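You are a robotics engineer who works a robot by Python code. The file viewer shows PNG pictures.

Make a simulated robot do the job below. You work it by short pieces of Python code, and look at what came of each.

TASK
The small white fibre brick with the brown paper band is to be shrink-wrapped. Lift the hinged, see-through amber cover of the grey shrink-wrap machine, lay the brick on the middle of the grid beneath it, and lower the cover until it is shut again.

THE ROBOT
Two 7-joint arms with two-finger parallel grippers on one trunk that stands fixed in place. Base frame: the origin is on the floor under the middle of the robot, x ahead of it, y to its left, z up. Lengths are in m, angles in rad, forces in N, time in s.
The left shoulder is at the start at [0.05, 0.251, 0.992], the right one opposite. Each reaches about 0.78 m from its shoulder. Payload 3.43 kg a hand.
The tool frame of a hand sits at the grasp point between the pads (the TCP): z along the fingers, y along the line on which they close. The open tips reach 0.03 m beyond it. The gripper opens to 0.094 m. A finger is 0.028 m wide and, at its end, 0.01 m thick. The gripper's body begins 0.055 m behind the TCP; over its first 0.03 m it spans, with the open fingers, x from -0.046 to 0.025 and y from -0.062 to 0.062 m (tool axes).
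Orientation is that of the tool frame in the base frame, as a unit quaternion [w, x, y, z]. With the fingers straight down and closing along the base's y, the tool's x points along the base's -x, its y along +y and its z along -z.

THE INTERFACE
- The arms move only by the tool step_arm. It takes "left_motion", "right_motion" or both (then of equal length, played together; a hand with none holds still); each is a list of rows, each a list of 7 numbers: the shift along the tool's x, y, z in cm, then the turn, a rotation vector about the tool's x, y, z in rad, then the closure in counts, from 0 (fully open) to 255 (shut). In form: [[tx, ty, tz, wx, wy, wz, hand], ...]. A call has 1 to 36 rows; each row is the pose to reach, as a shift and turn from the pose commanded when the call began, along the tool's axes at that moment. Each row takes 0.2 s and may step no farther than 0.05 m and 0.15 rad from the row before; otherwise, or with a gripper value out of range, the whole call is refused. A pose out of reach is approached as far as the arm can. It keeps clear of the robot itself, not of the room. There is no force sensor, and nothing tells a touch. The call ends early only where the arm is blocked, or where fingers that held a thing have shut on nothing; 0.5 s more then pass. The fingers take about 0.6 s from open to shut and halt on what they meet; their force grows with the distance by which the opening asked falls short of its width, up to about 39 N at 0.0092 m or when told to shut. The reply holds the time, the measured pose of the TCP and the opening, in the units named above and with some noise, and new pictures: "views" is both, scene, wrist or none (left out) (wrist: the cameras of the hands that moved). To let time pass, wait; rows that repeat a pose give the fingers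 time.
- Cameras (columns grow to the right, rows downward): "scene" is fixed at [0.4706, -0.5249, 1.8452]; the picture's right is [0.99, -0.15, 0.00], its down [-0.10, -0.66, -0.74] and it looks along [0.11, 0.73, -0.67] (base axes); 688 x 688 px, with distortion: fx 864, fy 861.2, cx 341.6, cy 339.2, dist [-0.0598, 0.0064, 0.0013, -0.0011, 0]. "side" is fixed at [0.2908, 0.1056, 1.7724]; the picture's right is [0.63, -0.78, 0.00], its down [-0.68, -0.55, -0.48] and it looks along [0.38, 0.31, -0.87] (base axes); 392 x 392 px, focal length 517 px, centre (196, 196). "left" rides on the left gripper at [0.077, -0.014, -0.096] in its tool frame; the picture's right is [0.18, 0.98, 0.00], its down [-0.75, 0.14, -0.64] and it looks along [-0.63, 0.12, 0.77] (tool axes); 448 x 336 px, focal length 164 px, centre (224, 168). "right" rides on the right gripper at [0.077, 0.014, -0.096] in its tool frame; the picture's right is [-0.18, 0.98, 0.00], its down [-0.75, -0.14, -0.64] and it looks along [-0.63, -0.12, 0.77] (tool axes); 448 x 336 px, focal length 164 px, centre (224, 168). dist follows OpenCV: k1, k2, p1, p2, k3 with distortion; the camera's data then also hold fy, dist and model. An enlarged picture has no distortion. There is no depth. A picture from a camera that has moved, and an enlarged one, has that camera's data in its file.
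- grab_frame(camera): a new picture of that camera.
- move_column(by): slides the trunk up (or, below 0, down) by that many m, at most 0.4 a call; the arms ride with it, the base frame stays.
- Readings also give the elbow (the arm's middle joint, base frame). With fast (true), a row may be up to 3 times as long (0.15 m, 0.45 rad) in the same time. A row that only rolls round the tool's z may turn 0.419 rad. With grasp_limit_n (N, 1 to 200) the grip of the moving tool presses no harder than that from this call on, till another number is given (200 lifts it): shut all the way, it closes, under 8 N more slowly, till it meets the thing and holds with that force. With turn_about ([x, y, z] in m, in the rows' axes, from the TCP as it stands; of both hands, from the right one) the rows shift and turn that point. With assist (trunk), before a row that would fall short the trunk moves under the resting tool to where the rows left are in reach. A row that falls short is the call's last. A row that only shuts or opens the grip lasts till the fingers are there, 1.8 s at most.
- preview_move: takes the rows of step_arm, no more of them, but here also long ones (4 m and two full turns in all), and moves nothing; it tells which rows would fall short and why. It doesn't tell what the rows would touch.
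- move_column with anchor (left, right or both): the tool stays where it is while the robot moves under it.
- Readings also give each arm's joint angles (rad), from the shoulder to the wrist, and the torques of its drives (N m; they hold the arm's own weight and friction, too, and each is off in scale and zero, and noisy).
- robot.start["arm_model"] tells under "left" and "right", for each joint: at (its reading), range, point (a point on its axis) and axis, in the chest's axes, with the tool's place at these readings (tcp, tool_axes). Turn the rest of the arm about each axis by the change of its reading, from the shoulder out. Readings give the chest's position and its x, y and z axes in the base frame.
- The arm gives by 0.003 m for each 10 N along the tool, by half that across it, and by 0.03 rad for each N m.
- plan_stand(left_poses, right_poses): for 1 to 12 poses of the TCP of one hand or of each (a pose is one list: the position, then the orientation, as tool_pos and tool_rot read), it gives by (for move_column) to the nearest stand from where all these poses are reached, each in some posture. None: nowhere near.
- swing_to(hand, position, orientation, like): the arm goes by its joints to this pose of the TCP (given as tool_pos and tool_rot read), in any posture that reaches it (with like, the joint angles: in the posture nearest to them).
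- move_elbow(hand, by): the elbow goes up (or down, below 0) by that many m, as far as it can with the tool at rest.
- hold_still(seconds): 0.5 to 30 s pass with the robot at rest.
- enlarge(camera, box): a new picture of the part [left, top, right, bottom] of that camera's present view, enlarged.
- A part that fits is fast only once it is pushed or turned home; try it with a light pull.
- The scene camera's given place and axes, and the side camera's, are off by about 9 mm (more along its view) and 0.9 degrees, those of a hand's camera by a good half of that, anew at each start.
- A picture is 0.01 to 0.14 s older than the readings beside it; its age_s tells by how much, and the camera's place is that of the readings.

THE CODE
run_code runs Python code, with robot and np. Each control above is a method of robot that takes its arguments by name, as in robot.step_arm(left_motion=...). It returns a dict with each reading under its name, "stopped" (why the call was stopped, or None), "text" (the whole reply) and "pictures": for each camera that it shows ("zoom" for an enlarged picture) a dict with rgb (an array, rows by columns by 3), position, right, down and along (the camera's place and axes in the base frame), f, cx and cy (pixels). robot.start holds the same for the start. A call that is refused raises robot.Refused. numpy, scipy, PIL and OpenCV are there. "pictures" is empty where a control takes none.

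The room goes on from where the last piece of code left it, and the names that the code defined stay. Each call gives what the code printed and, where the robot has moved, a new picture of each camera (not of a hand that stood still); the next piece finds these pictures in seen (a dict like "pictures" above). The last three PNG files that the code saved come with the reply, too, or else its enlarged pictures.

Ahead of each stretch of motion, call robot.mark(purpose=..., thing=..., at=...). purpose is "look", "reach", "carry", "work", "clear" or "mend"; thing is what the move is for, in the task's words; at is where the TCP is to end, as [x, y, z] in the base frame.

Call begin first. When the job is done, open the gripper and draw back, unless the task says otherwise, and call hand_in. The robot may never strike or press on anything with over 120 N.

Request:
begin()

```text
The code runs in /workdir/runs/start0.
clock: 0.0
left_tool_pos: [0.2463, 0.3582, 1.1389]
left_tool_rot: [0.001, -0.001, 1.0, 0.0]
left_finger_gap: 0.0939
left_joint angles: [0.243, 2.281, 0.48, 1.758, -0.642, 2.011, -2.637]
left_joint torques: [2.95, 6.17, 3.59, -3.7, -0.11, 0.12, 0.01]
left_elbow: [0.0189, 0.4692, 1.1894]
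right_tool_pos: [0.3402, 0.011, 1.1308]
right_tool_rot: [0.0, -0.001, 1.0, 0.0]
right_finger_gap: 0.0938
right_joint angles: [2.267, 0.017, -1.335, 1.169, -0.963, 2.011, -1.766]
right_joint torques: [9.64, 2.52, 3.8, -0.91, 0.04, -0.04, -0.01]
right_elbow: [0.2771, -0.2357, 1.1876]
trunk travel left (down, up): [-0.208, 0.224]
chest position: [-0.0003, -0.0002, 0.9925]
chest axes: [[1.0, 0.0004, 0.0], [-0.0004, 1.0, 0.0], [0.0, 0.0, 1.0]]
at 0 s; pictures: scene, right, left, side
```

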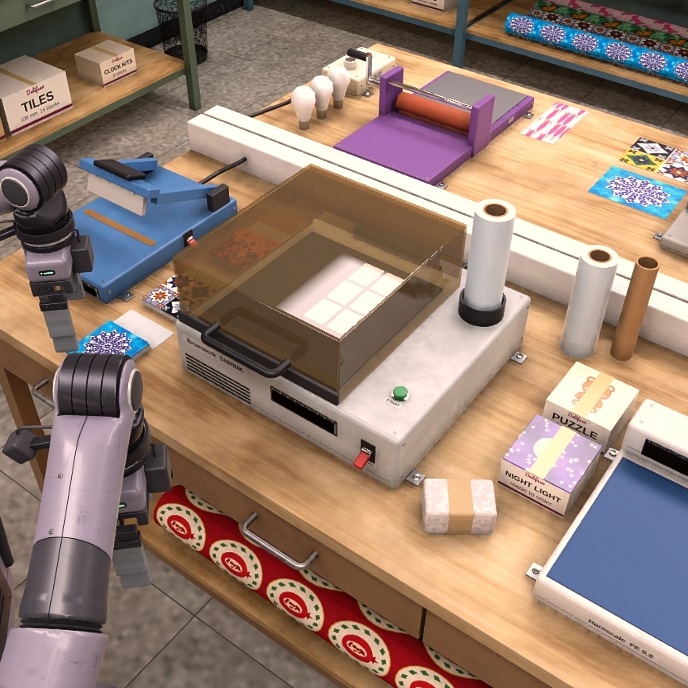

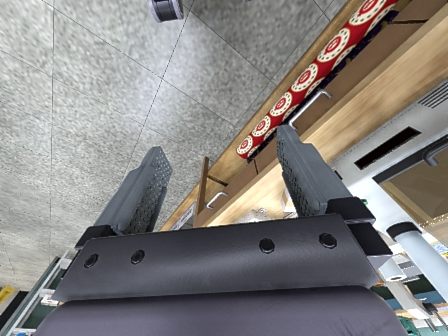

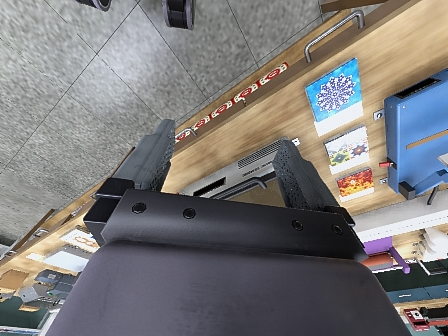

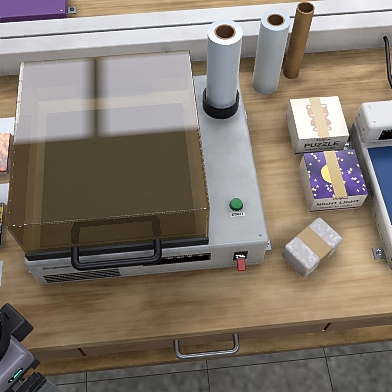

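```python
import json
print(robot.start.keys())
print(robot.start["text"])
print(robot.start["arm_model"])
for k,v in robot.start["pictures"].items():
    print(k, {a:(b if a!='rgb' else b.shape) for a,b in v.items()})
z1=robot.enlarge(camera="scene", box=[160,150,540,500])
z2=robot.enlarge(camera="side", box=[0,20,290,310])
print({a:(b if a!='rgb' else b.shape) for a,b in z1['pictures']['zoom'].items()})
```

```text
dict_keys(['stopped', 'text', 'clock', 'left_tool_pos', 'left_tool_rot', 'left_finger_gap', 'left_joint angles', 'left_joint torques', 'left_elbow', 'right_tool_pos', 'right_tool_rot', 'right_finger_gap', 'right_joint angles', 'right_joint torques', 'right_elbow', 'trunk travel left (down, up)', 'chest position', 'chest axes', 'pictures', 'arm_model'])
clock: 0.0
left_tool_pos: [0.2463, 0.3582, 1.1389]
left_tool_rot: [0.001, -0.001, 1.0, 0.0]
left_finger_gap: 0.0939
left_joint angles: [0.243, 2.281, 0.48, 1.758, -0.642, 2.011, -2.637]
left_joint torques: [2.95, 6.17, 3.59, -3.7, -0.11, 0.12, 0.01]
left_elbow: [0.0189, 0.4692, 1.1894]
right_tool_pos: [0.3402, 0.011, 1.1308]
right_tool_rot: [0.0, -0.001, 1.0, 0.0]
right_finger_gap: 0.0938
right_joint angles: [2.267, 0.017, -1.335, 1.169, -0.963, 2.011, -1.766]
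right_joint torques: [9.64, 2.52, 3.8, -0.91, 0.04, -0.04, -0.01]
right_elbow: [0.2771, -0.2357, 1.1876]
trunk travel left (down, up): [-0.208, 0.224]
chest position: [-0.0003, -0.0002, 0.9925]
chest axes: [[1.0, 0.0004, 0.0], [-0.0004, 1.0, 0.0], [0.0, 0.0, 1.0]]
{'left': {'at': [0.24208, 2.28115, 0.48066, 1.75755, -0.64211, 2.00992, -2.63684], 'range': [[-1.15192, 2.96706], [-0.40143, 2.56563], [-2.56563, 2.56563], [0.03491, 2.51327], [-2.86234, 2.86234], [-2.00713, 2.00713], [-3.00197, 3.00197]], 'point': [[0.05, 0.1867, 0.0], [0.05, 0.2511, 0.0], [0.036, 0.3188, 0.0565], [0.019, 0.4707, 0.1994], [0.0919, 0.4442, 0.2532], [0.247, 0.3587, 0.3365], [0.2471, 0.3586, 0.2815]], 'axis': [[0.0, -1.0, 0.0], [0.9708, 0.0, 0.2397], [0.1563, -0.7582, -0.633], [0.6101, 0.5781, -0.5418], [-0.7923, 0.4371, -0.4257], [0.483, 0.8756, 0.0001], [-0.0006, 0.0002, 1.0]], 'slides': [False, False, False, False, False, False, False], 'tcp': [0.2471, 0.3586, 0.1465], 'tool_axes': [[-1.0, -0.0007, -0.0006], [-0.0007, 1.0, -0.0002], [0.0006, -0.0002, -1.0]]}, 'right': {'at': [2.26771, 0.01763, -1.33553, 1.16885, -0.96307, 2.00992, -1.76575], 'range': [[-1.15192, 2.96706], [-0.40143, 2.56563], [-2.56563, 2.56563], [0.03491, 2.51327], [-2.86234, 2.86234], [-2.00713, 2.00713], [-3.00197, 3.00197]], 'point': [[0.05, -0.1867, 0.0], [0.05, -0.2511, 0.0], [0.1185, -0.2527, 0.0573], [0.2754, -0.237, 0.1948], [0.3067, -0.1631, 0.2443], [0.3408, 0.0108, 0.3277], [0.3408, 0.0109, 0.2727]], 'axis': [[0.0, -1.0, 0.0], [0.6418, 0.0, -0.7668], [0.7667, -0.0177, 0.6417], [-0.6273, -0.2331, 0.7431], [0.1743, 0.8879, 0.4258], [-0.9813, 0.1925, 0.0003], [-0.0002, 0.0007, -1.0]], 'slides': [False, False, False, False, False, False, False], 'tcp': [0.3408, 0.011, 0.1377], 'tool_axes': [[-1.0, -0.0012, 0.0002], [-0.0012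, 1.0, 0.0007], [-0.0002, 0.0007, -1.0]]}}
scene {'position': array([ 0.4706, -0.5249,  1.8452]), 'right': array([ 0.9889, -0.1488,  0.    ]), 'down': array([-0.0998, -0.6636, -0.7414]), 'along': array([ 0.1103,  0.7332, -0.671 ]), 'f': 864.0, 'cx': 341.6, 'cy': 339.2, 'fy': 861.2, 'dist': array([-0.0598,  0.0064,  0.0013, -0.0011,  0.    ]), 'model': 'radial', 'age_s': 0.022, 'rgb': (688, 688, 3)}
right {'position': array([0.2631, 0.0257, 1.2265]), 'right': array([ 0.1829,  0.9831, -0.001 ]), 'down': array([ 0.7548, -0.1398,  0.6409]), 'along': array([ 0.6299, -0.1179, -0.7677]), 'f': 164.4, 'cx': 224.0, 'cy': 168.0, 'age_s': 0.024, 'rgb': (336, 448, 3)}
left {'position': array([0.1693, 0.3448, 1.2346]), 'right': array([-1.859e-01,  9.826e-01, -9.000e-04]), 'down': array([0.7529, 0.143 , 0.6424]), 'along': array([ 0.6313,  0.1187, -0.7664]), 'f': 164.4, 'cx': 224.0, 'cy': 168.0, 'age_s': 0.024, 'rgb': (336, 448, 3)}
side {'position': array([0.2908, 0.1056, 1.7724]), 'right': array([ 0.6299, -0.7767,  0.    ]), 'down': array([-0.6794, -0.551 , -0.4846]), 'along': array([ 0.3764,  0.3052, -0.8747]), 'f': 516.7, 'cx': 196.0, 'cy': 196.0, 'age_s': 0.037, 'rgb': (392, 392, 3)}
{'position': array([ 0.4706, -0.5249,  1.8452]), 'right': array([ 0.9889, -0.1488,  0.    ]), 'down': array([-0.0998, -0.6636, -0.7414]), 'along': array([ 0.1103,  0.7332, -0.671 ]), 'f': 1554.1, 'cx': 328.3, 'cy': 370.2, 'age_s': 0.022, 'rgb': (688, 688, 3)}
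at 0 s; pictures: 002_zoom.png, 003_zoom.png
```

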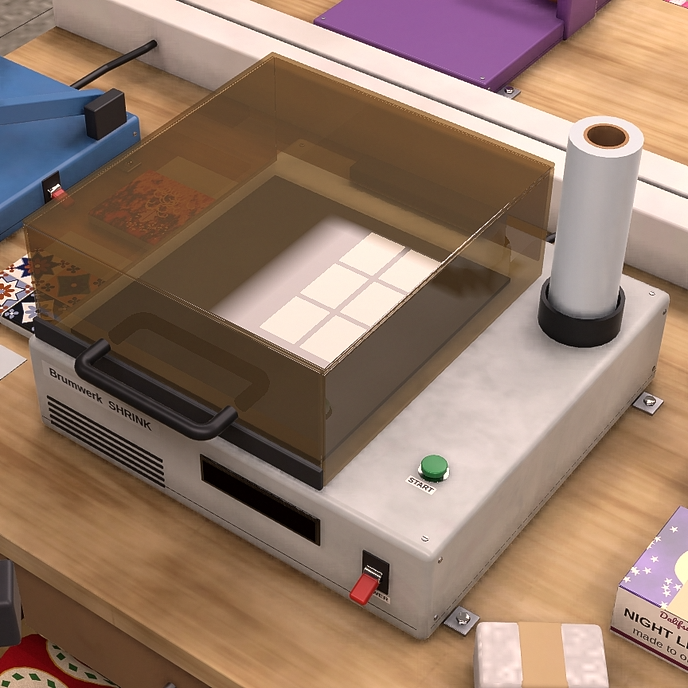

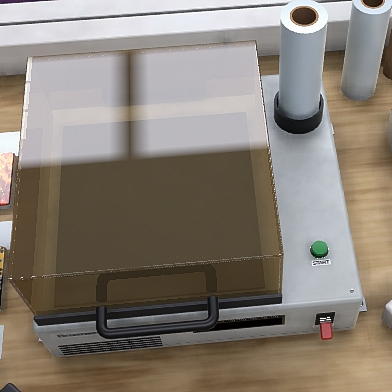

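```python
from PIL import Image, ImageDraw
import cv2
from scipy.spatial.transform import Rotation as Rot
Z={}
def zoom(name,cam,box,scale=None):
    r=robot.enlarge(camera=cam, box=box)
    p=r['pictures']['zoom']
    Z[name]=p
    return p
def show(name,p,size=1000,grid=False):
    im=Image.fromarray(np.asarray(p['rgb']).astype(np.uint8))
    s=size/im.size[0]
    im=im.resize((size,int(im.size[1]*s)),Image.LANCZOS)
    im.save(name+'.png')
    q=dict(p); q['rgb']=np.array(im); q['f']=p['f']*s; q['cx']=(p['cx']+0.5)*s-0.5 if False else p['cx']*s; q['cy']=p['cy']*s
    if 'fy' in p: q['fy']=p['fy']*s
    Z[name]=q
    return q
def ray(p,u,v):
    fy=p.get('fy',p['f'])
    if 'dist' in p and p['dist'] is not None:
        K=np.array([[p['f'],0,p['cx']],[0,fy,p['cy']],[0,0,1.]])
        x,y=cv2.undistortPoints(np.array([[[u,v]]],float),K,np.array(p['dist'],float))[0,0]
    else:
        x=(u-p['cx'])/p['f']; y=(v-p['cy'])/fy
    d=np.array(p['along'])+x*np.array(p['right'])+y*np.array(p['down'])
    return np.array(p['position'],float), d/np.linalg.norm(d)
def proj(p,X):
    X=np.array(X,float)-p['position']
    c=np.array([X@p['right'],X@p['down'],X@p['along']])
    fy=p.get('fy',p['f'])
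    if 'dist' in p and p['dist'] is not None:
        K=np.array([[p['f'],0,p['cx']],[0,fy,p['cy']],[0,0,1.]])
        uv,_=cv2.projectPoints(c.reshape(1,3),np.zeros(3),np.zeros(3),K,np.array(p['dist'],float))
        return uv[0,0]
    return np.array([p['cx']+p['f']*c[0]/c[2],p['cy']+fy*c[1]/c[2]])
def tri(*obs):
    A=np.zeros((3,3));b=np.zeros(3);R=[]
    for p,u,v in obs:
        o,d=ray(p,u,v); M=np.eye(3)-np.outer(d,d); A+=M;b+=M@o;R.append((o,M))
    X=np.linalg.solve(A,b)
    return X,[float(np.linalg.norm(M@(X-o))) for o,M in R]
def onz(p,u,v,z):
    o,d=ray(p,u,v); return o+d*(z-o[2])/d[2]
np.set_printoptions(precision=4,suppress=True)
show('sc_h',zoom('sc_h','scene',[165,245,365,445]))
show('si_h',zoom('si_h','side',[0,130,220,350]))
```

```text
at 0 s; pictures: sc_h.png, si_h.png
```

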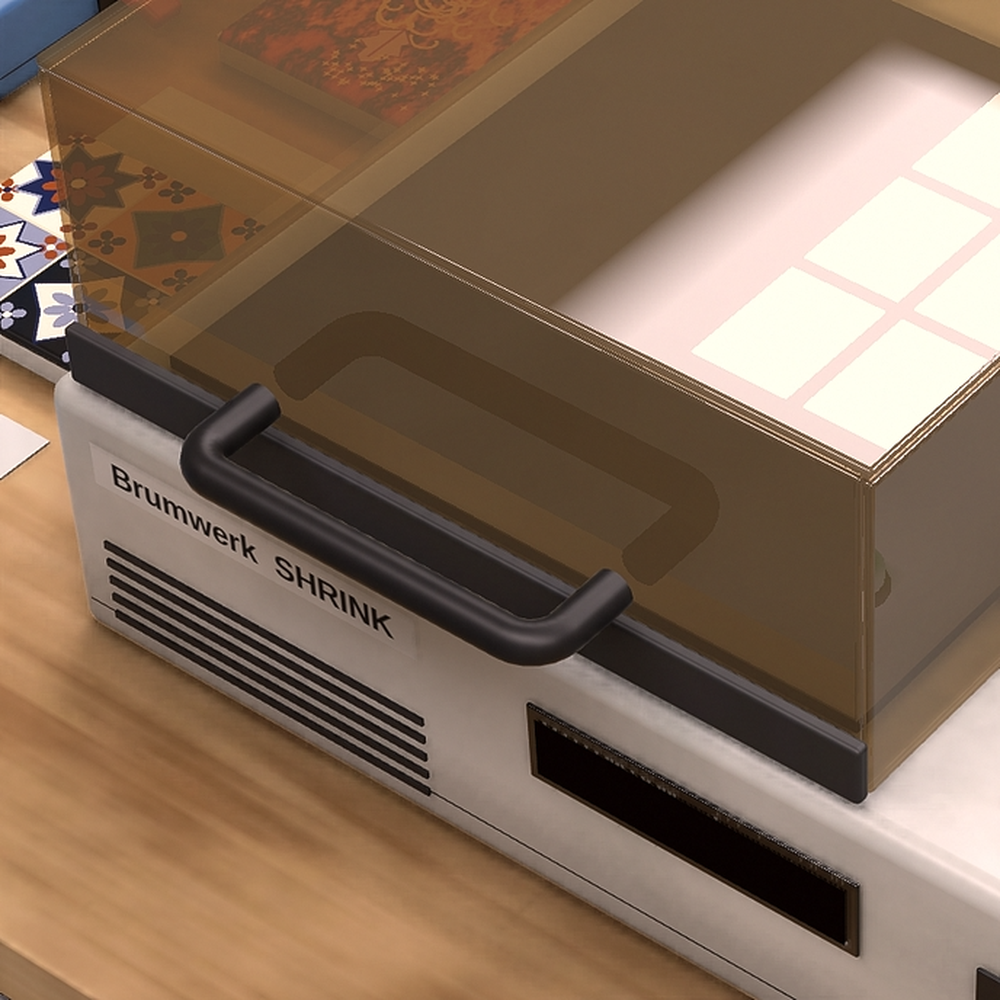

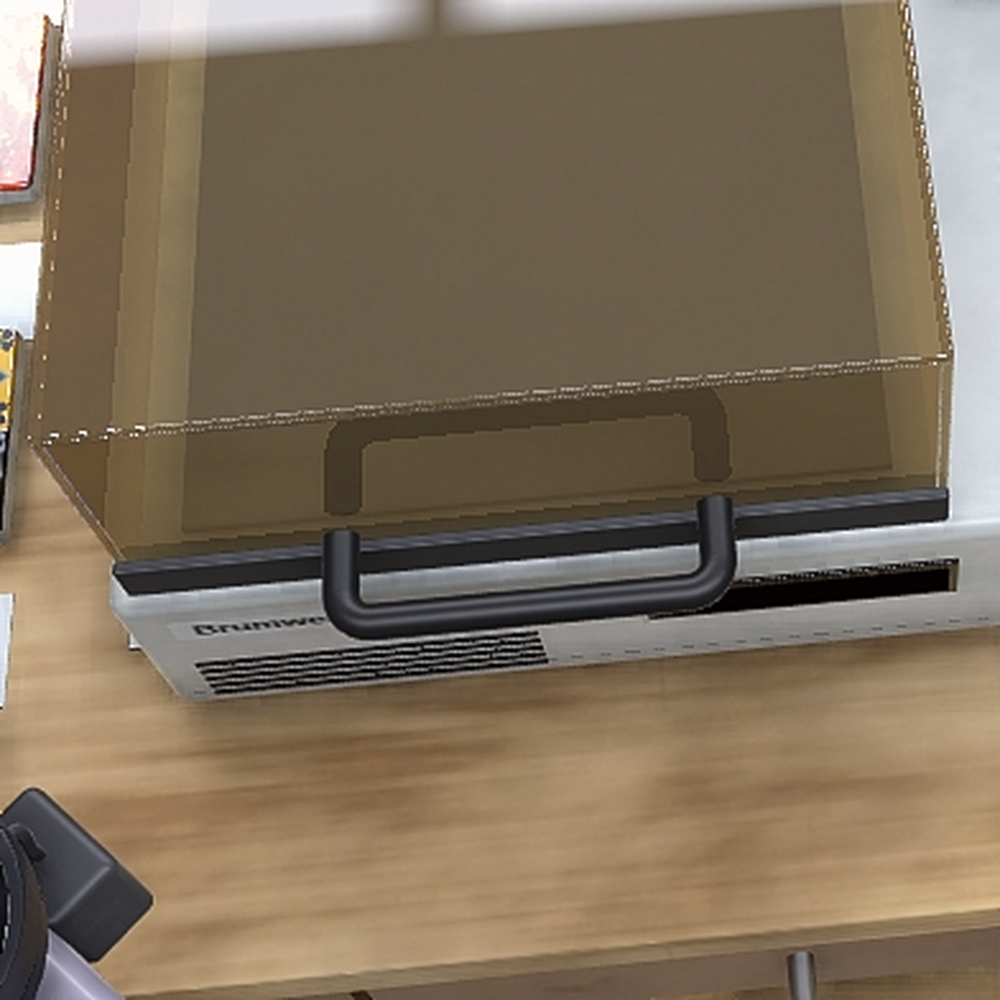

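```python
show('sc_b',zoom('sc_b','scene',[290,150,540,400]))
show('si_b',zoom('si_b','side',[0,10,280,290]))
```

```text
at 0 s; pictures: sc_b.png, si_b.png
```

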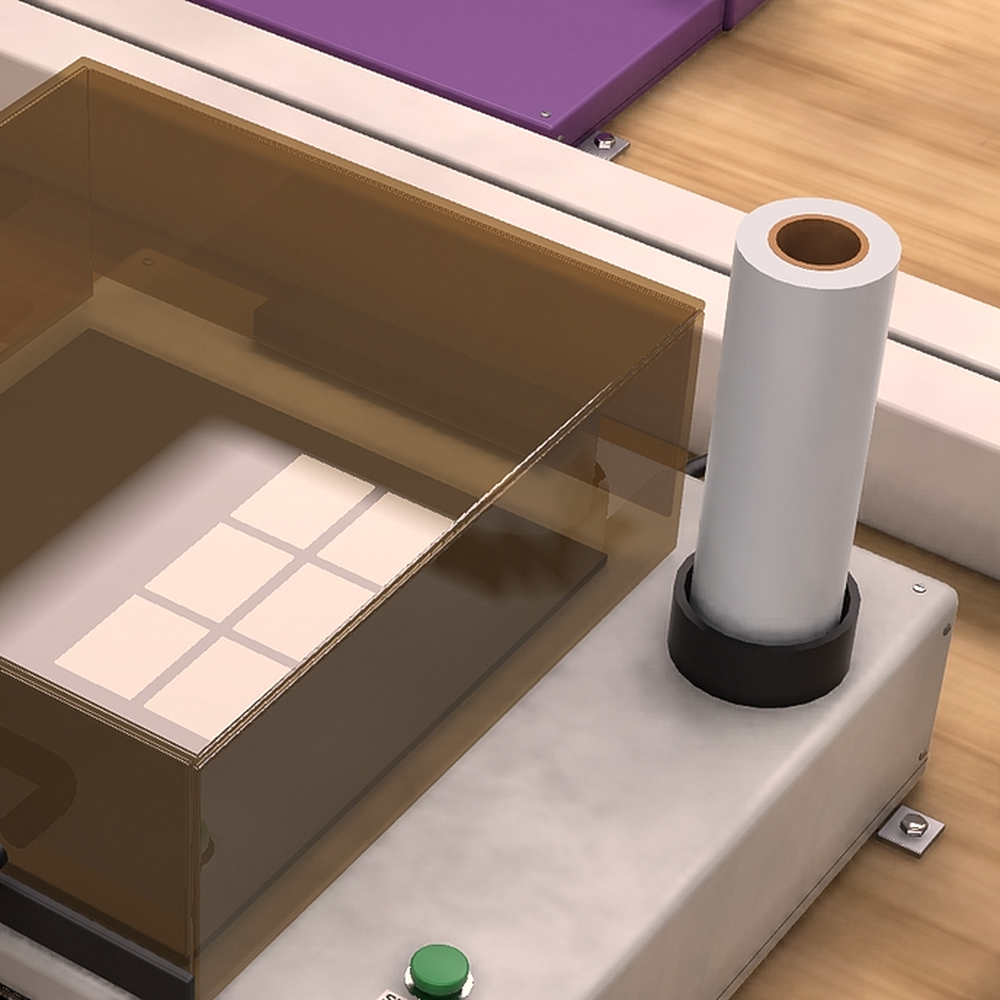

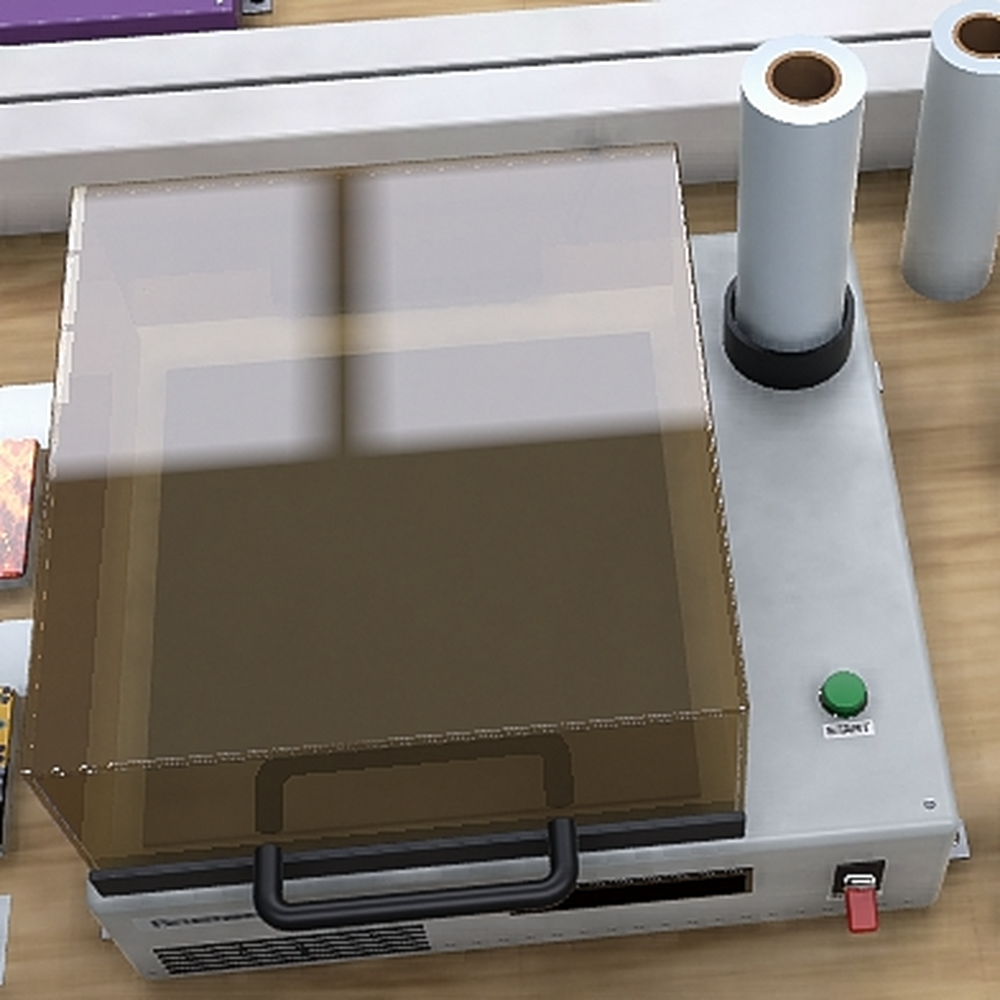

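```python
show('sc_k',zoom('sc_k','scene',[390,435,530,575]))
show('si_k',zoom('si_k','side',[255,195,365,305]))
```

```text
at 0 s; pictures: sc_k.png, si_k.png
```

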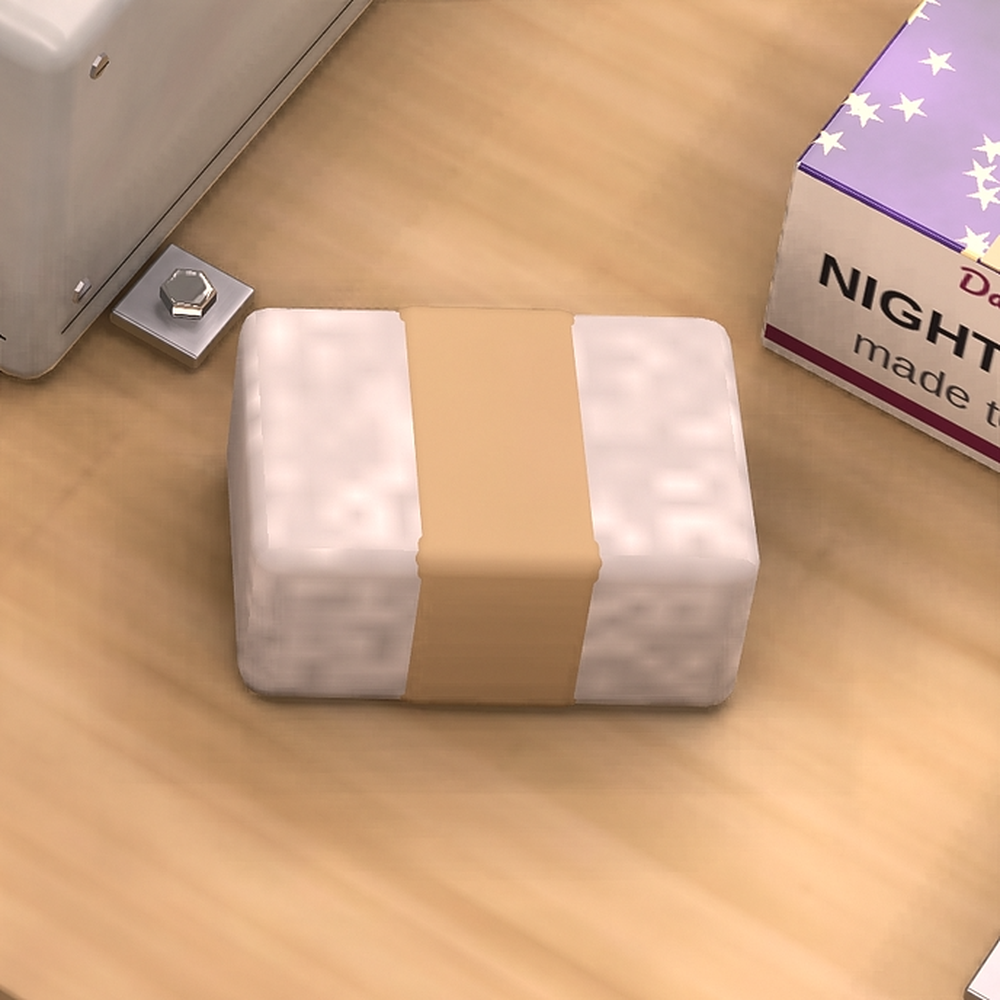

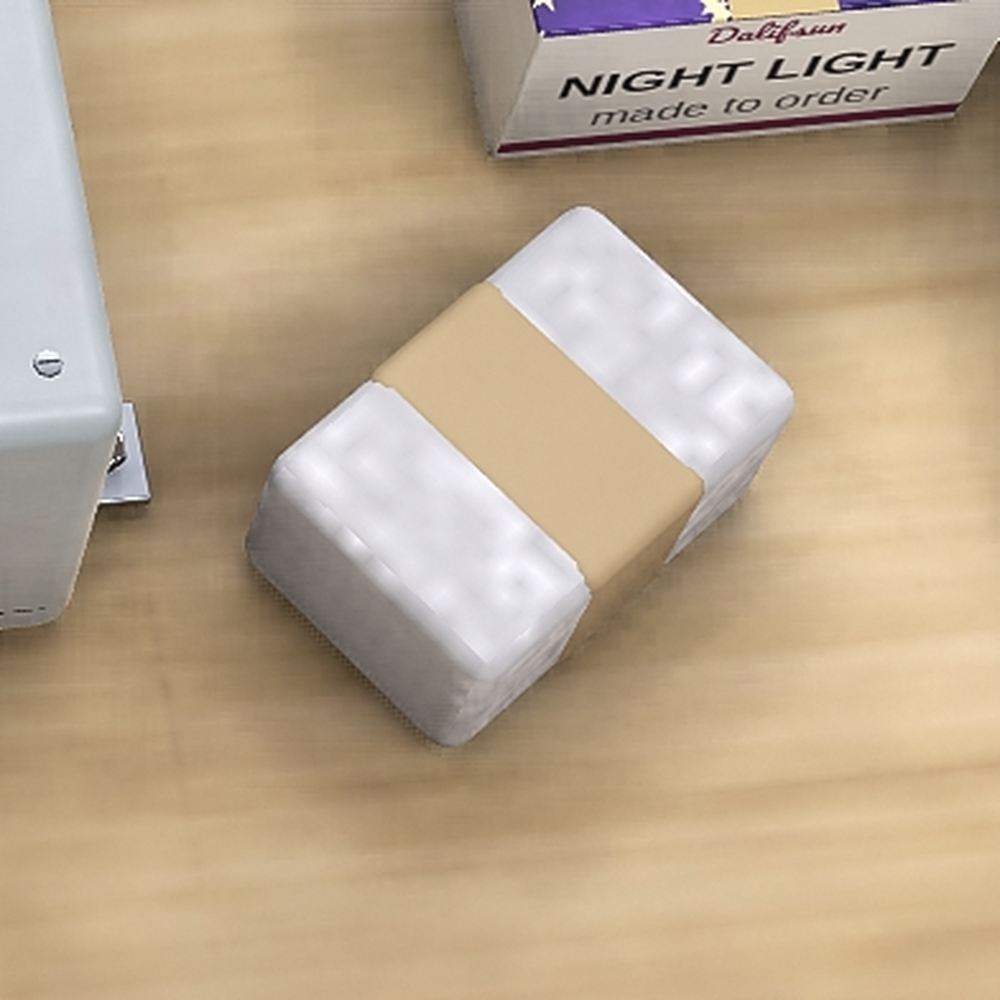

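```python
pts={
'cov_FL_top':[('sc_h',42,68),('si_h',30,441)],
'cov_FR_top':[('sc_h',869,476),('si_h',952,355)],
'cov_BL_top':[('sc_b',83,58),('si_b',73,187)],
'cov_BR_top':[('sc_b',704,303),('si_b',677,144)],
'strip_R_top':[('sc_h',865,745),('si_h',947,491)],
'strip_L_top':[('sc_h',68,327),('si_h',113,566)],
'hL_root':[('sc_h',266,401),('si_h',342,535)],
'hR_root':[('sc_h',617,586),('si_h',715,500)],
'grid_BL':[('sc_b',90,329),('si_b',166,369)],
'grid_BR':[('sc_b',606,556),('si_b',650,332)],
'grid_FL':[('sc_h',171,356),('si_h',183,530)],
'button':[('sc_b',439,964),('si_b',844,690)],
'roll_top':[('sc_b',818,242),('si_b',804,77)],
'k_band_farL':[('sc_k',402,313),('si_k',372,381)],
'k_band_farR':[('sc_k',573,316),('si_k',490,283)],
'k_band_nearL':[('sc_k',418,560),('si_k',589,585)],
'k_band_nearR':[('sc_k',599,562),('si_k',702,481)],
'nl_corner_bot':[('sc_k',762,346),('si_k',496,157)],
'nl_corner_top':[('sc_k',798,162),('si_k',539,35)],
'tab_c':[('sc_k',196,362),('si_k',150,497)],
'tab_d':[('sc_k',254,288),('si_k',134,404)],
}
P={}
for k,v in pts.items():
    X,e=tri(*[(Z[a],u,w) for a,u,w in v]); P[k]=X
    print(k,X,np.round(e,4))
```

```text
cov_FL_top [0.3739 0.5406 1.0673] [0.0015 0.0015]
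cov_FR_top [0.5932 0.3232 1.0663] [0.0019 0.0019]
cov_BL_top [0.6098 0.7733 1.0717] [0.0028 0.0028]
cov_BR_top [0.8303 0.5574 1.0672] [0.0036 0.0036]
strip_R_top [0.5906 0.3202 0.9653] [0.0028 0.0028]
strip_L_top [0.37   0.5384 0.9682] [0.0006 0.0006]
hL_root [0.4301 0.4751 0.9835] [0.0016 0.0016]
hR_root [0.5271 0.3796 0.9815] [0.002 0.002]
grid_BL [0.6065 0.7464 0.9484] [0.0027 0.0027]
grid_BR [0.7996 0.5538 0.9462] [0.0031 0.0031]
grid_FL [0.3994 0.5383 0.9517] [0.0018 0.0018]
button [0.6825 0.3281 0.9492] [0.0029 0.0029]
roll_top [0.8503 0.494  1.1356] [0.0034 0.0034]
k_band_farL [0.7301 0.2159 0.8766] [0.0031 0.0031]
k_band_farR [0.7636 0.2089 0.8783] [0.0028 0.0028]
k_band_nearL [0.7188 0.1558 0.8781] [0.0027 0.0027]
k_band_nearR [0.7532 0.1501 0.878 ] [0.0028 0.0028]
nl_corner_bot [0.8148 0.2302 0.8325] [0.0026 0.0026]
nl_corner_top [0.8152 0.2321 0.8887] [0.0034 0.0034]
tab_c [0.6969 0.2428 0.8341] [0.0024 0.0024]
tab_d [0.7121 0.2579 0.8365] [0.0028 0.0028]
at 0 s; pictures: none, as the robot has not moved
```

```python
p=zoom('sc_hinge','scene',[335,190,475,330])
q=dict(p); a=np.asarray(p['rgb']).astype(float); q['rgb']=np.clip((a/255)**0.8*255*1.5-40,0,255)
show('sc_hinge',q)
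show('l0',zoom('l0','left',[130,50,400,260]),1200)
show('r0',zoom('r0','right',[230,40,448,260]),1100)
```

```text
at 0 s; pictures: sc_hinge.png, l0.png, r0.png
```

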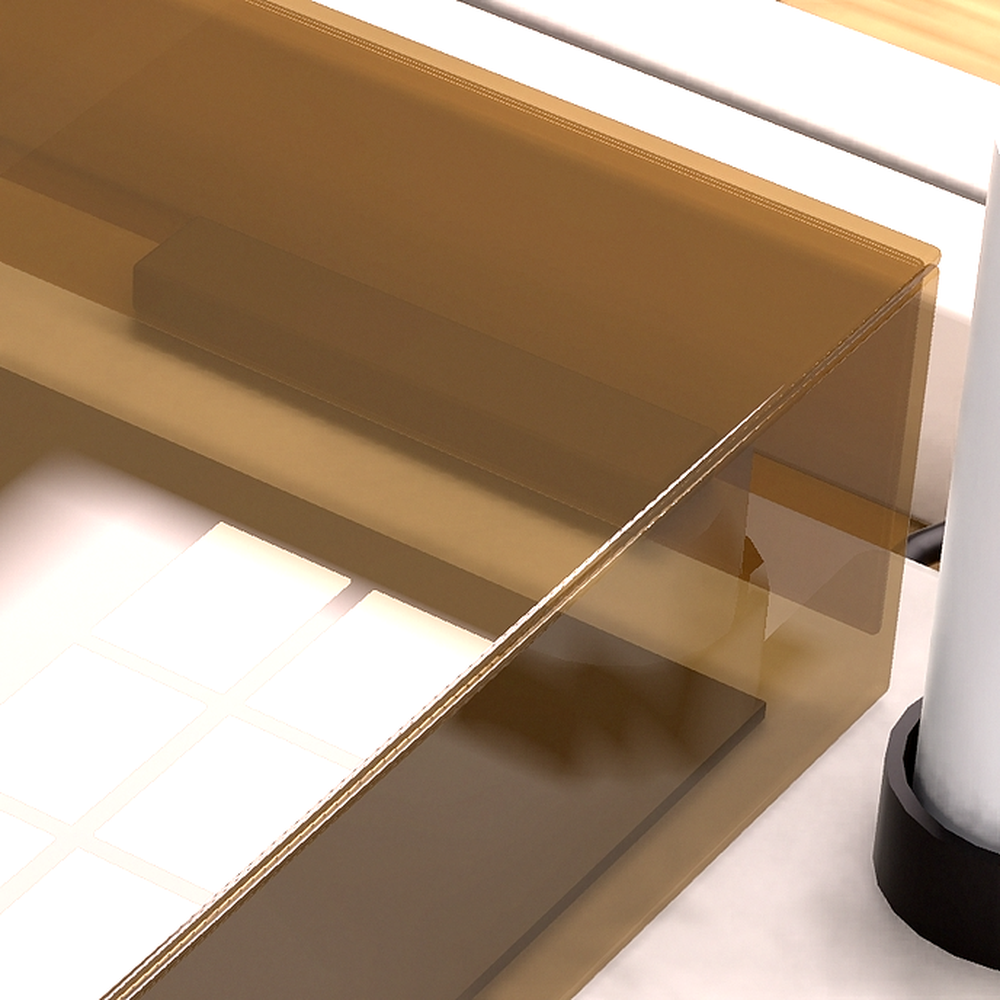

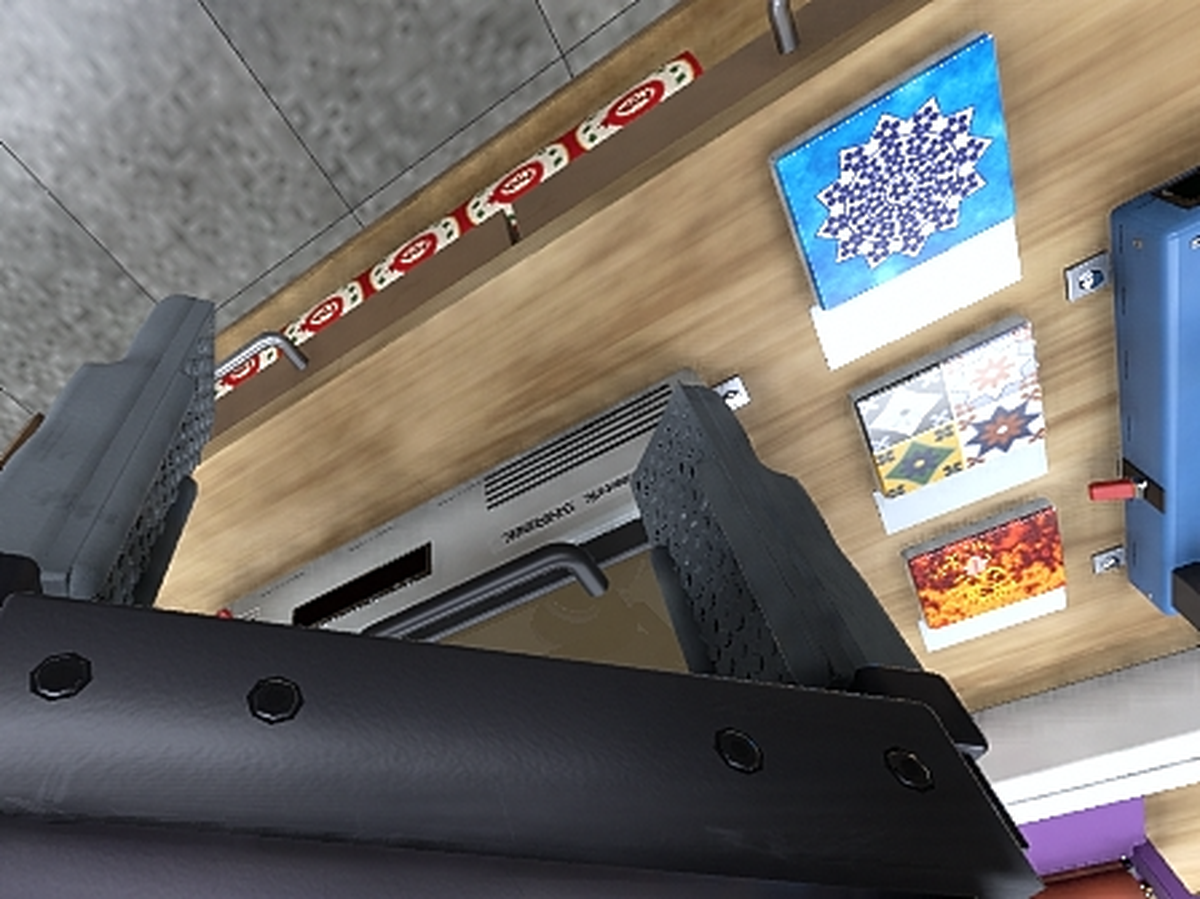

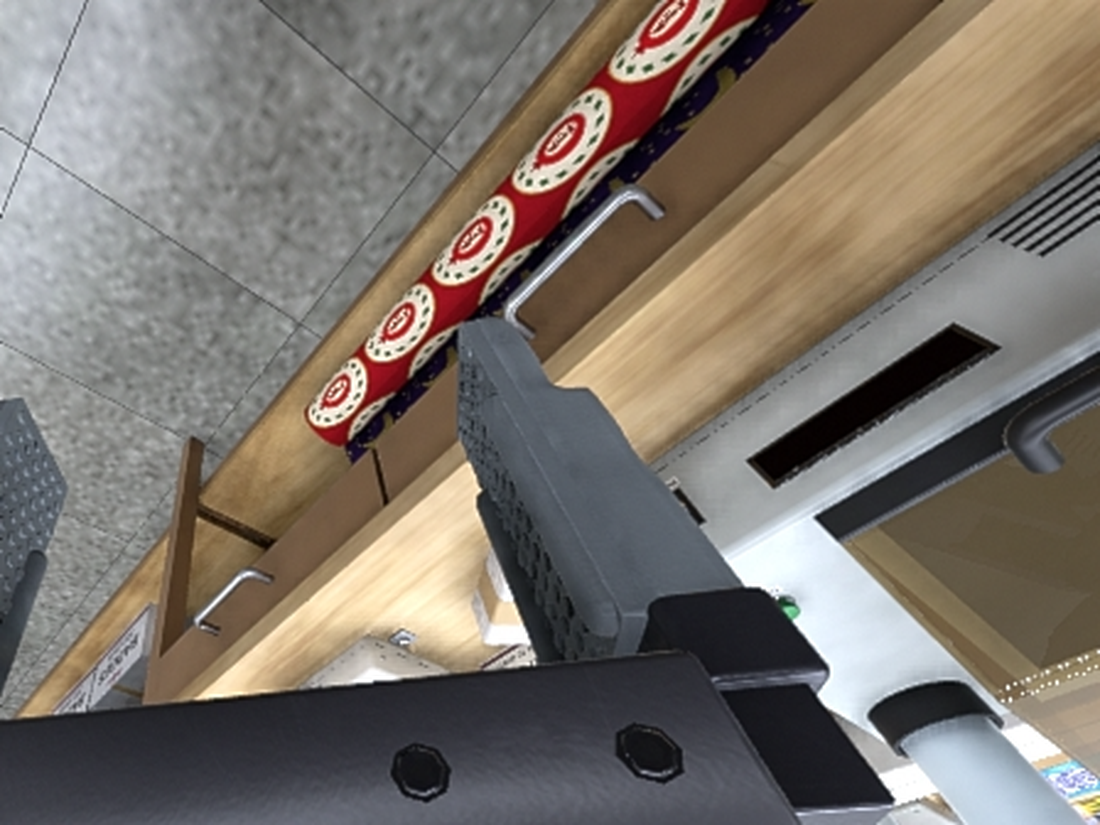

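```python
a=show('sc_lg',zoom('sc_lg','scene',[10,210,210,410]))
b=show('sc_rg',zoom('sc_rg','scene',[80,420,330,670]))
S=robot.start
def Rq(q): return Rot.from_quat([q[1],q[2],q[3],q[0]]).as_matrix()
def qR(R):
    q=Rot.from_matrix(R).as_quat(); return [q[3],q[0],q[1],q[2]]
for nm,h in (('sc_lg','left'),('sc_rg','right')):
    p=np.array(S[h+'_tool_pos']);R=Rq(S[h+'_tool_rot'])
    for sy in(-1,1):
        for sx in (-1,1):
            for yy in (0.047,0.057):
                print(h,sx,sy,yy,proj(Z[nm],p+R@np.array([sx*0.014,sy*yy,0.03])))
```

```text
left -1 -1 0.047 [344.0175 693.8869]
left -1 -1 0.057 [341.0961 720.4367]
left 1 -1 0.047 [231.2711 705.3365]
left 1 -1 0.057 [227.5715 732.0409]
left -1 1 0.047 [369.6626 460.8219]
left -1 1 0.057 [372.2115 437.6569]
left 1 1 0.047 [263.7418 470.9586]
left 1 1 0.057 [266.9685 447.6675]
right -1 -1 0.047 [288.5595 640.7772]
right -1 -1 0.057 [288.0709 676.0221]
right 1 -1 0.047 [174.2728 655.7466]
right 1 -1 0.057 [172.7789 691.255 ]
right -1 1 0.047 [292.7688 337.1055]
right -1 1 0.057 [293.1795 307.4728]
right 1 1 0.047 [187.141  349.8994]
right 1 1 0.057 [188.3963 320.0636]
at 0 s; pictures: sc_lg.png, sc_rg.png
```

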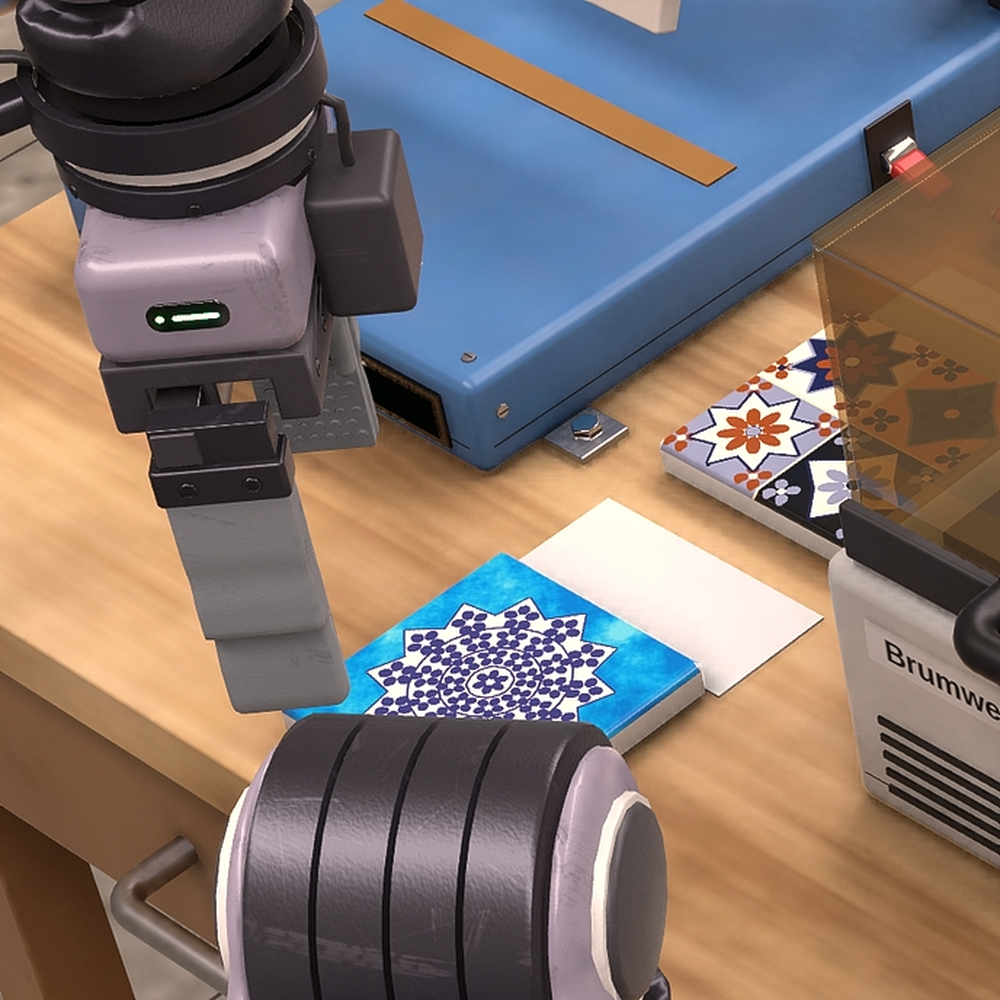

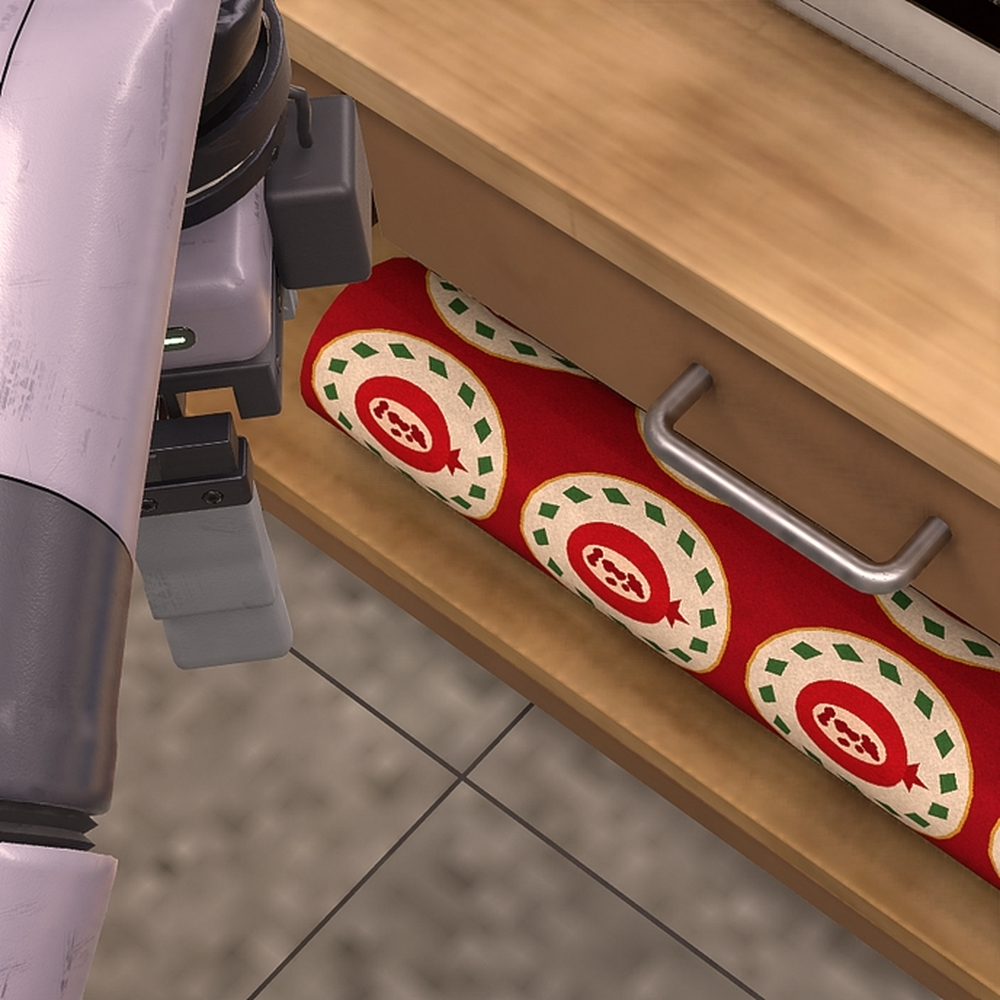

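```python
from scipy.optimize import least_squares
CAM={'sc':'scene','si':'side','l':'left','r':'right'}
def camof(n):
    return 'scene' if n.startswith('sc') else 'side' if n.startswith('si') else 'left' if n.startswith('l') else 'right'
pts.update({
'disp_TL':[('sc_h',527,702),('r0',1001,348),('l0',431,574)],
'disp_BL':[('sc_h',531,774),('r0',954,323),('l0',431,541),('si_h',648,619)],
'disp_TR':[('sc_h',859,885),('r0',775,489),('si_h',959,558)],
'disp_BR':[('sc_h',857,955),('r0',747,461),('si_h',958,589),('l0',295,609)],
'gr_T':[('sc_h',424,722),('r0',1041,254),('l0',488,507),('si_h',540,632)],
'gr_B':[('sc_h',431,794),('r0',990,236),('l0',485,479),('si_h',549,661)],
'strip_R_bot':[('sc_h',862,803),('r0',814,517),('si_h',946,518)],
'strip_R_top':[('sc_h',865,745),('si_h',947,491),('r0',842,545)],
'hL_root':[('sc_h',266,401),('si_h',342,535),('l0',599,591)],
'hR_root':[('sc_h',617,586),('si_h',715,500),('r0',1048,466)],
'card_a':[('sc_lg',608,498),('l0',1022,277)],
'card_b':[('sc_lg',823,619),('l0',832,369)],
'blue_a':[('sc_lg',502,552),('l0',1014,216)],
'blue_b':[('sc_lg',704,667),('l0',823,310)],
'flower':[('sc_lg',752,430),('l0',993,374)],
'blue_c':[('sc_lg',490,681),('l0',902,187)],
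'screw_bl':[('sc_lg',503,410),('l0',1138,243)],
'dr_L':[('sc_rg',702,375),('r0',659,214),('l0',303,367)],
'button':[('sc_b',439,964),('si_b',844,690)],
})
known=[]
for nm,h,l in (('sc_lg','left',[((1,-1,0.057),(235,715)),((-1,-1,0.057),(349,704)),((-1,1,0.047),(377,446))]),('sc_rg','right',[((1,-1,0.057),(176,671)),((-1,-1,0.057),(291,656))])):
    p=np.array(S[h+'_tool_pos']);R=Rq(S[h+'_tool_rot'])
    for (sx,sy,yy),uv in l:
        known.append((nm,p+R@np.array([sx*0.014,sy*yy,0.029]),uv))
CORR={c:np.zeros(6) for c in ('scene','side','left','right')}
def corr(p,c):
    q=dict(p)
    B=np.array([p['right'],p['down'],p['along']]).T
    B2=B@Rot.from_rotvec(c[3:]).as_matrix()
    q['position']=np.array(p['position'])+B@c[:3]
    q['right'],q['down'],q['along']=B2.T
    return q
def C(n): return corr(Z[n],CORR[camof(n)])
def bundle(verbose=True):
    names=list(pts); cams=list(CORR)
    X0=[tri(*[(C(a),u,w) for a,u,w in pts[k]])[0] for k in names]
    x0=np.concatenate([np.concatenate([CORR[c] for c in cams]),np.ravel(X0)])
    sig={'scene':0.0006,'side':0.0009,'left':0.002,'right':0.002}
    def res(x):
        cc={c:x[6*i:6*i+6] for i,c in enumerate(cams)}
        cache={}
        def G(a):
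            if a not in cache: cache[a]=corr(Z[a],cc[camof(a)])
            return cache[a]
        r=[]
        for i,k in enumerate(names):
            X=x[24+3*i:27+3*i]
            for a,u,w in pts[k]:
                r+=list((proj(G(a),X)-[u,w])/Z[a]['f']/sig[camof(a)])
        for a,X,uv in known:
            r+=list((proj(G(a),X)-uv)/Z[a]['f']/0.0015)
        for c in cams:
            k=1 if c in('scene','side') else 0.55
            r+=list(cc[c][:3]/(np.array([0.005,0.005,0.008])*k))+list(cc[c][3:]/(0.009*k))
        return np.array(r)
    s=least_squares(res,x0,loss='soft_l1',f_scale=2)
    for i,c in enumerate(cams): CORR[c]=s.x[6*i:6*i+6]; print(c,CORR[c])
    for i,k in enumerate(names):
        P[k]=s.x[24+3*i:27+3*i]
        if verbose: print(k,P[k],[tuple(np.round(proj(C(a),P[k])-[u,w]).astype(int).tolist()) for a,u,w in pts[k]])
    print([np.round(proj(C(a),X)-uv) for a,X,uv in known])
bundle()
```

```text
scene [ 0.0005  0.0006 -0.0053 -0.002  -0.0007 -0.0016]
side [ 0.0017 -0.0017 -0.0076  0.0026 -0.0055 -0.0044]
left [-0.0034  0.0005 -0.003  -0.0021 -0.0043 -0.0001]
right [ 0.0024 -0.0038  0.0052  0.0019 -0.0002 -0.0023]
cov_FL_top [0.3719 0.5543 1.0542] [(0, 0), (0, 0)]
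cov_FR_top [0.5957 0.3292 1.0585] [(1, -1), (0, 1)]
cov_BL_top [0.6132 0.7968 1.0568] [(0, 0), (0, 0)]
cov_BR_top [0.837  0.5706 1.0577] [(0, 0), (0, 0)]
strip_R_top [0.5931 0.3261 0.9562] [(-2, 0), (1, -1), (0, 0)]
strip_L_top [0.3679 0.5517 0.9533] [(2, -1), (-1, 2)]
hL_root [0.4296 0.4855 0.9717] [(0, -2), (0, -1), (-1, -1)]
hR_root [0.5283 0.3864 0.9729] [(-1, -3), (1, 0), (0, -1)]
grid_BL [0.6099 0.7688 0.9305] [(0, 0), (0, 0)]
grid_BR [0.8063 0.5678 0.9333] [(0, 0), (0, 0)]
grid_FL [0.398  0.5517 0.9365] [(-1, 1), (0, -1)]
button [0.6867 0.3351 0.939 ] [(-1, 0), (0, -1)]
roll_top [0.8568 0.5048 1.1286] [(0, 0), (0, 0)]
k_band_farL [0.7352 0.2209 0.8661] [(-1, 1), (1, -2)]
k_band_farR [0.7692 0.2139 0.8679] [(0, 0), (0, 0)]
k_band_nearL [0.7236 0.1595 0.8683] [(0, 0), (0, 0)]
k_band_nearR [0.7585 0.1539 0.8682] [(0, 0), (0, 0)]
nl_corner_bot [0.8214 0.2362 0.8207] [(1, -1), (-1, 2)]
nl_corner_top [0.8217 0.2378 0.8783] [(-1, 1), (1, -2)]
tab_c [0.7015 0.2484 0.8222] [(1, -1), (0, 1)]
tab_d [0.717  0.264  0.8245] [(0, 0), (0, -1)]
disp_TL [0.5004 0.4061 0.9062] [(1, 3), (1, 0), (0, 0)]
disp_BL [0.4999 0.4064 0.8749] [(1, 1), (1, -1), (0, 0), (2, 0)]
disp_TR [0.5906 0.3177 0.9057] [(0, 0), (0, 0), (-1, 0)]
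disp_BR [0.5899 0.3171 0.8753] [(1, 1), (0, 0), (-1, 0), (0, 1)]
gr_T [0.4677 0.4404 0.8681] [(-1, 2), (0, 1), (1, 1), (-2, 1)]
gr_B [0.4676 0.4399 0.8365] [(-1, -1), (-1, 0), (0, 0), (-1, 0)]
strip_R_bot [0.5923 0.3256 0.9323] [(-1, 1), (0, 0), (1, -1)]
card_a [0.2668 0.7204 0.8265] [(0, 0), (0, 0)]
card_b [0.3451 0.6451 0.8234] [(0, -1), (0, -1)]
blue_a [0.2335 0.6763 0.8429] [(1, -1), (0, -1)]
blue_b [0.3048 0.6092 0.8365] [(-1, 2), (0, 1)]
flower [0.3217 0.7329 0.8425] [(0, 0), (0, 0)]
blue_c [0.2319 0.6101 0.8397] [(0, 0), (0, 0)]
screw_bl [0.2322 0.743  0.854 ] [(0, 1), (0, 0)]
dr_L [0.4575 0.2945 0.7374] [(1, -1), (0, 0), (0, -1)]
[array([-0.,  1.]), array([-1.,  0.]), array([-1.,  0.]), array([1., 0.]), array([0., 0.])]
at 0 s; pictures: none, as the robot has not moved
```

```python
ang=np.deg2rad(45.0)
V=np.array([np.cos(ang),np.sin(ang),0]); U=np.array([np.sin(ang),-np.cos(ang),0]); W=np.array([0,0,1.])
O=(P['cov_FL_top']+P['cov_FR_top'])/2; O[2]=0
def toM(X): d=np.array(X)-O; return np.array([d@U,d@V,d[2]])
def frM(u,v,z): return O+u*U+v*V+z*W
print(O)
for k in P: print(k,toM(P[k]))
def onplane(p,u,v,n,X0):
    o,d=ray(p,u,v); return o+d*((X0-o)@n)/(d@n)
print('bar')
for a,u,v in [('sc_h',300,532),('sc_h',450,608),('si_h',450,613),('si_h',600,600),('l0',480,587)]:
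    print(a,toM(onz(C(a),u,v,0.972)))
print('hinge')
h=C('sc_hinge')
print('side wall bottom back',toM(onplane(h,888,692,U,P['cov_BR_top'])))
print('side wall top back',toM(onplane(h,939,265,U,P['cov_BR_top'])))
print('rear wall bottom',toM(onplane(h,878,636,U,P['cov_BR_top']-0.004*U)))
for z in (0.931,):
    b=onz(h,133,315,z); print('block FL bottom',toM(b))
    print('block FL top',toM(onplane(h,135,265,U,b)),'block BL top',toM(onplane(h,200,212,U,b)))
print('screws',toM(onz(C('sc_b'),148,261,0.931)),toM(onz(C('sc_b'),919,588,0.931)))
print('tri screw',tri((C('sc_b'),148,261),(C('si_b'),148,289))[0],toM(tri((C('sc_b'),148,261),(C('si_b'),148,289))[0]))
p=zoom('si_hinge','side',[20,30,220,130])
q=dict(p); a=np.asarray(p['rgb']).astype(float); q['rgb']=np.clip((a-150)*4.0,0,255)
show('si_hinge',q,1400)
```

```text
[0.4838 0.4418 0.    ]
cov_FL_top [-0.1587  0.0005  1.0542]
cov_FR_top [ 0.1587 -0.0005  1.0585]
cov_BL_top [-0.1595  0.3425  1.0568]
cov_BR_top [0.1587 0.3409 1.0577]
strip_R_top [ 0.1591 -0.0045  0.9562]
strip_L_top [-0.1597 -0.0042  0.9533]
hL_root [-0.0692 -0.0074  0.9717]
hR_root [ 0.0706 -0.0077  0.9729]
grid_BL [-0.1421  0.3204  0.9305]
grid_BR [0.1389 0.3171 0.9333]
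grid_FL [-0.1385  0.0171  0.9365]
button [0.2189 0.068  0.939 ]
roll_top [0.2192 0.3083 1.1286]
k_band_farL [0.3339 0.0216 0.8661]
k_band_farR [0.3629 0.0407 0.8679]
k_band_nearL [ 0.3692 -0.03    0.8683]
k_band_nearR [ 0.3978 -0.0093  0.8682]
nl_corner_bot [0.3841 0.0933 0.8207]
nl_corner_top [0.3831 0.0947 0.8783]
tab_c [0.2906 0.0172 0.8222]
tab_d [0.2906 0.0392 0.8245]
disp_TL [ 0.0369 -0.0135  0.9062]
disp_BL [ 0.0364 -0.0137  0.8749]
disp_TR [ 0.1633 -0.0122  0.9057]
disp_BR [ 0.1632 -0.0132  0.8753]
gr_T [-0.0104 -0.0124  0.8681]
gr_B [-0.0101 -0.0128  0.8365]
strip_R_bot [ 0.1589 -0.0054  0.9323]
card_a [-0.3505  0.0436  0.8265]
card_b [-0.2418  0.0457  0.8234]
blue_a [-0.3428 -0.0112  0.8429]
blue_b [-0.245  -0.0082  0.8365]
flower [-0.3204  0.0912  0.8425]
blue_c [-0.2972 -0.0591  0.8397]
screw_bl [-0.3909  0.0351  0.854 ]
dr_L [ 0.0855 -0.1227  0.7374]
bar
sc_h [-0.0199 -0.0461  0.972 ]
sc_h [ 0.0374 -0.0442  0.972 ]
si_h [-0.0293 -0.0429  0.972 ]
si_h [ 0.0257 -0.0433  0.972 ]
l0 [-0.0171 -0.0459  0.972 ]
hinge
side wall bottom back [0.1587 0.3418 0.9307]
side wall top back [0.1587 0.3419 1.0539]
rear wall bottom [0.1547 0.3411 0.9463]
block FL bottom [-0.0769  0.3593  0.931 ]
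block FL top [-0.0769  0.3599  0.9462] block BL top [-0.0769  0.3886  0.9468]
screws [-0.154   0.3804  0.931 ] [0.2547 0.38   0.931 ]
tri screw [0.6444 0.8228 0.929 ] [-0.1558  0.3829  0.929 ]
at 0 s; pictures: si_hinge.png
```

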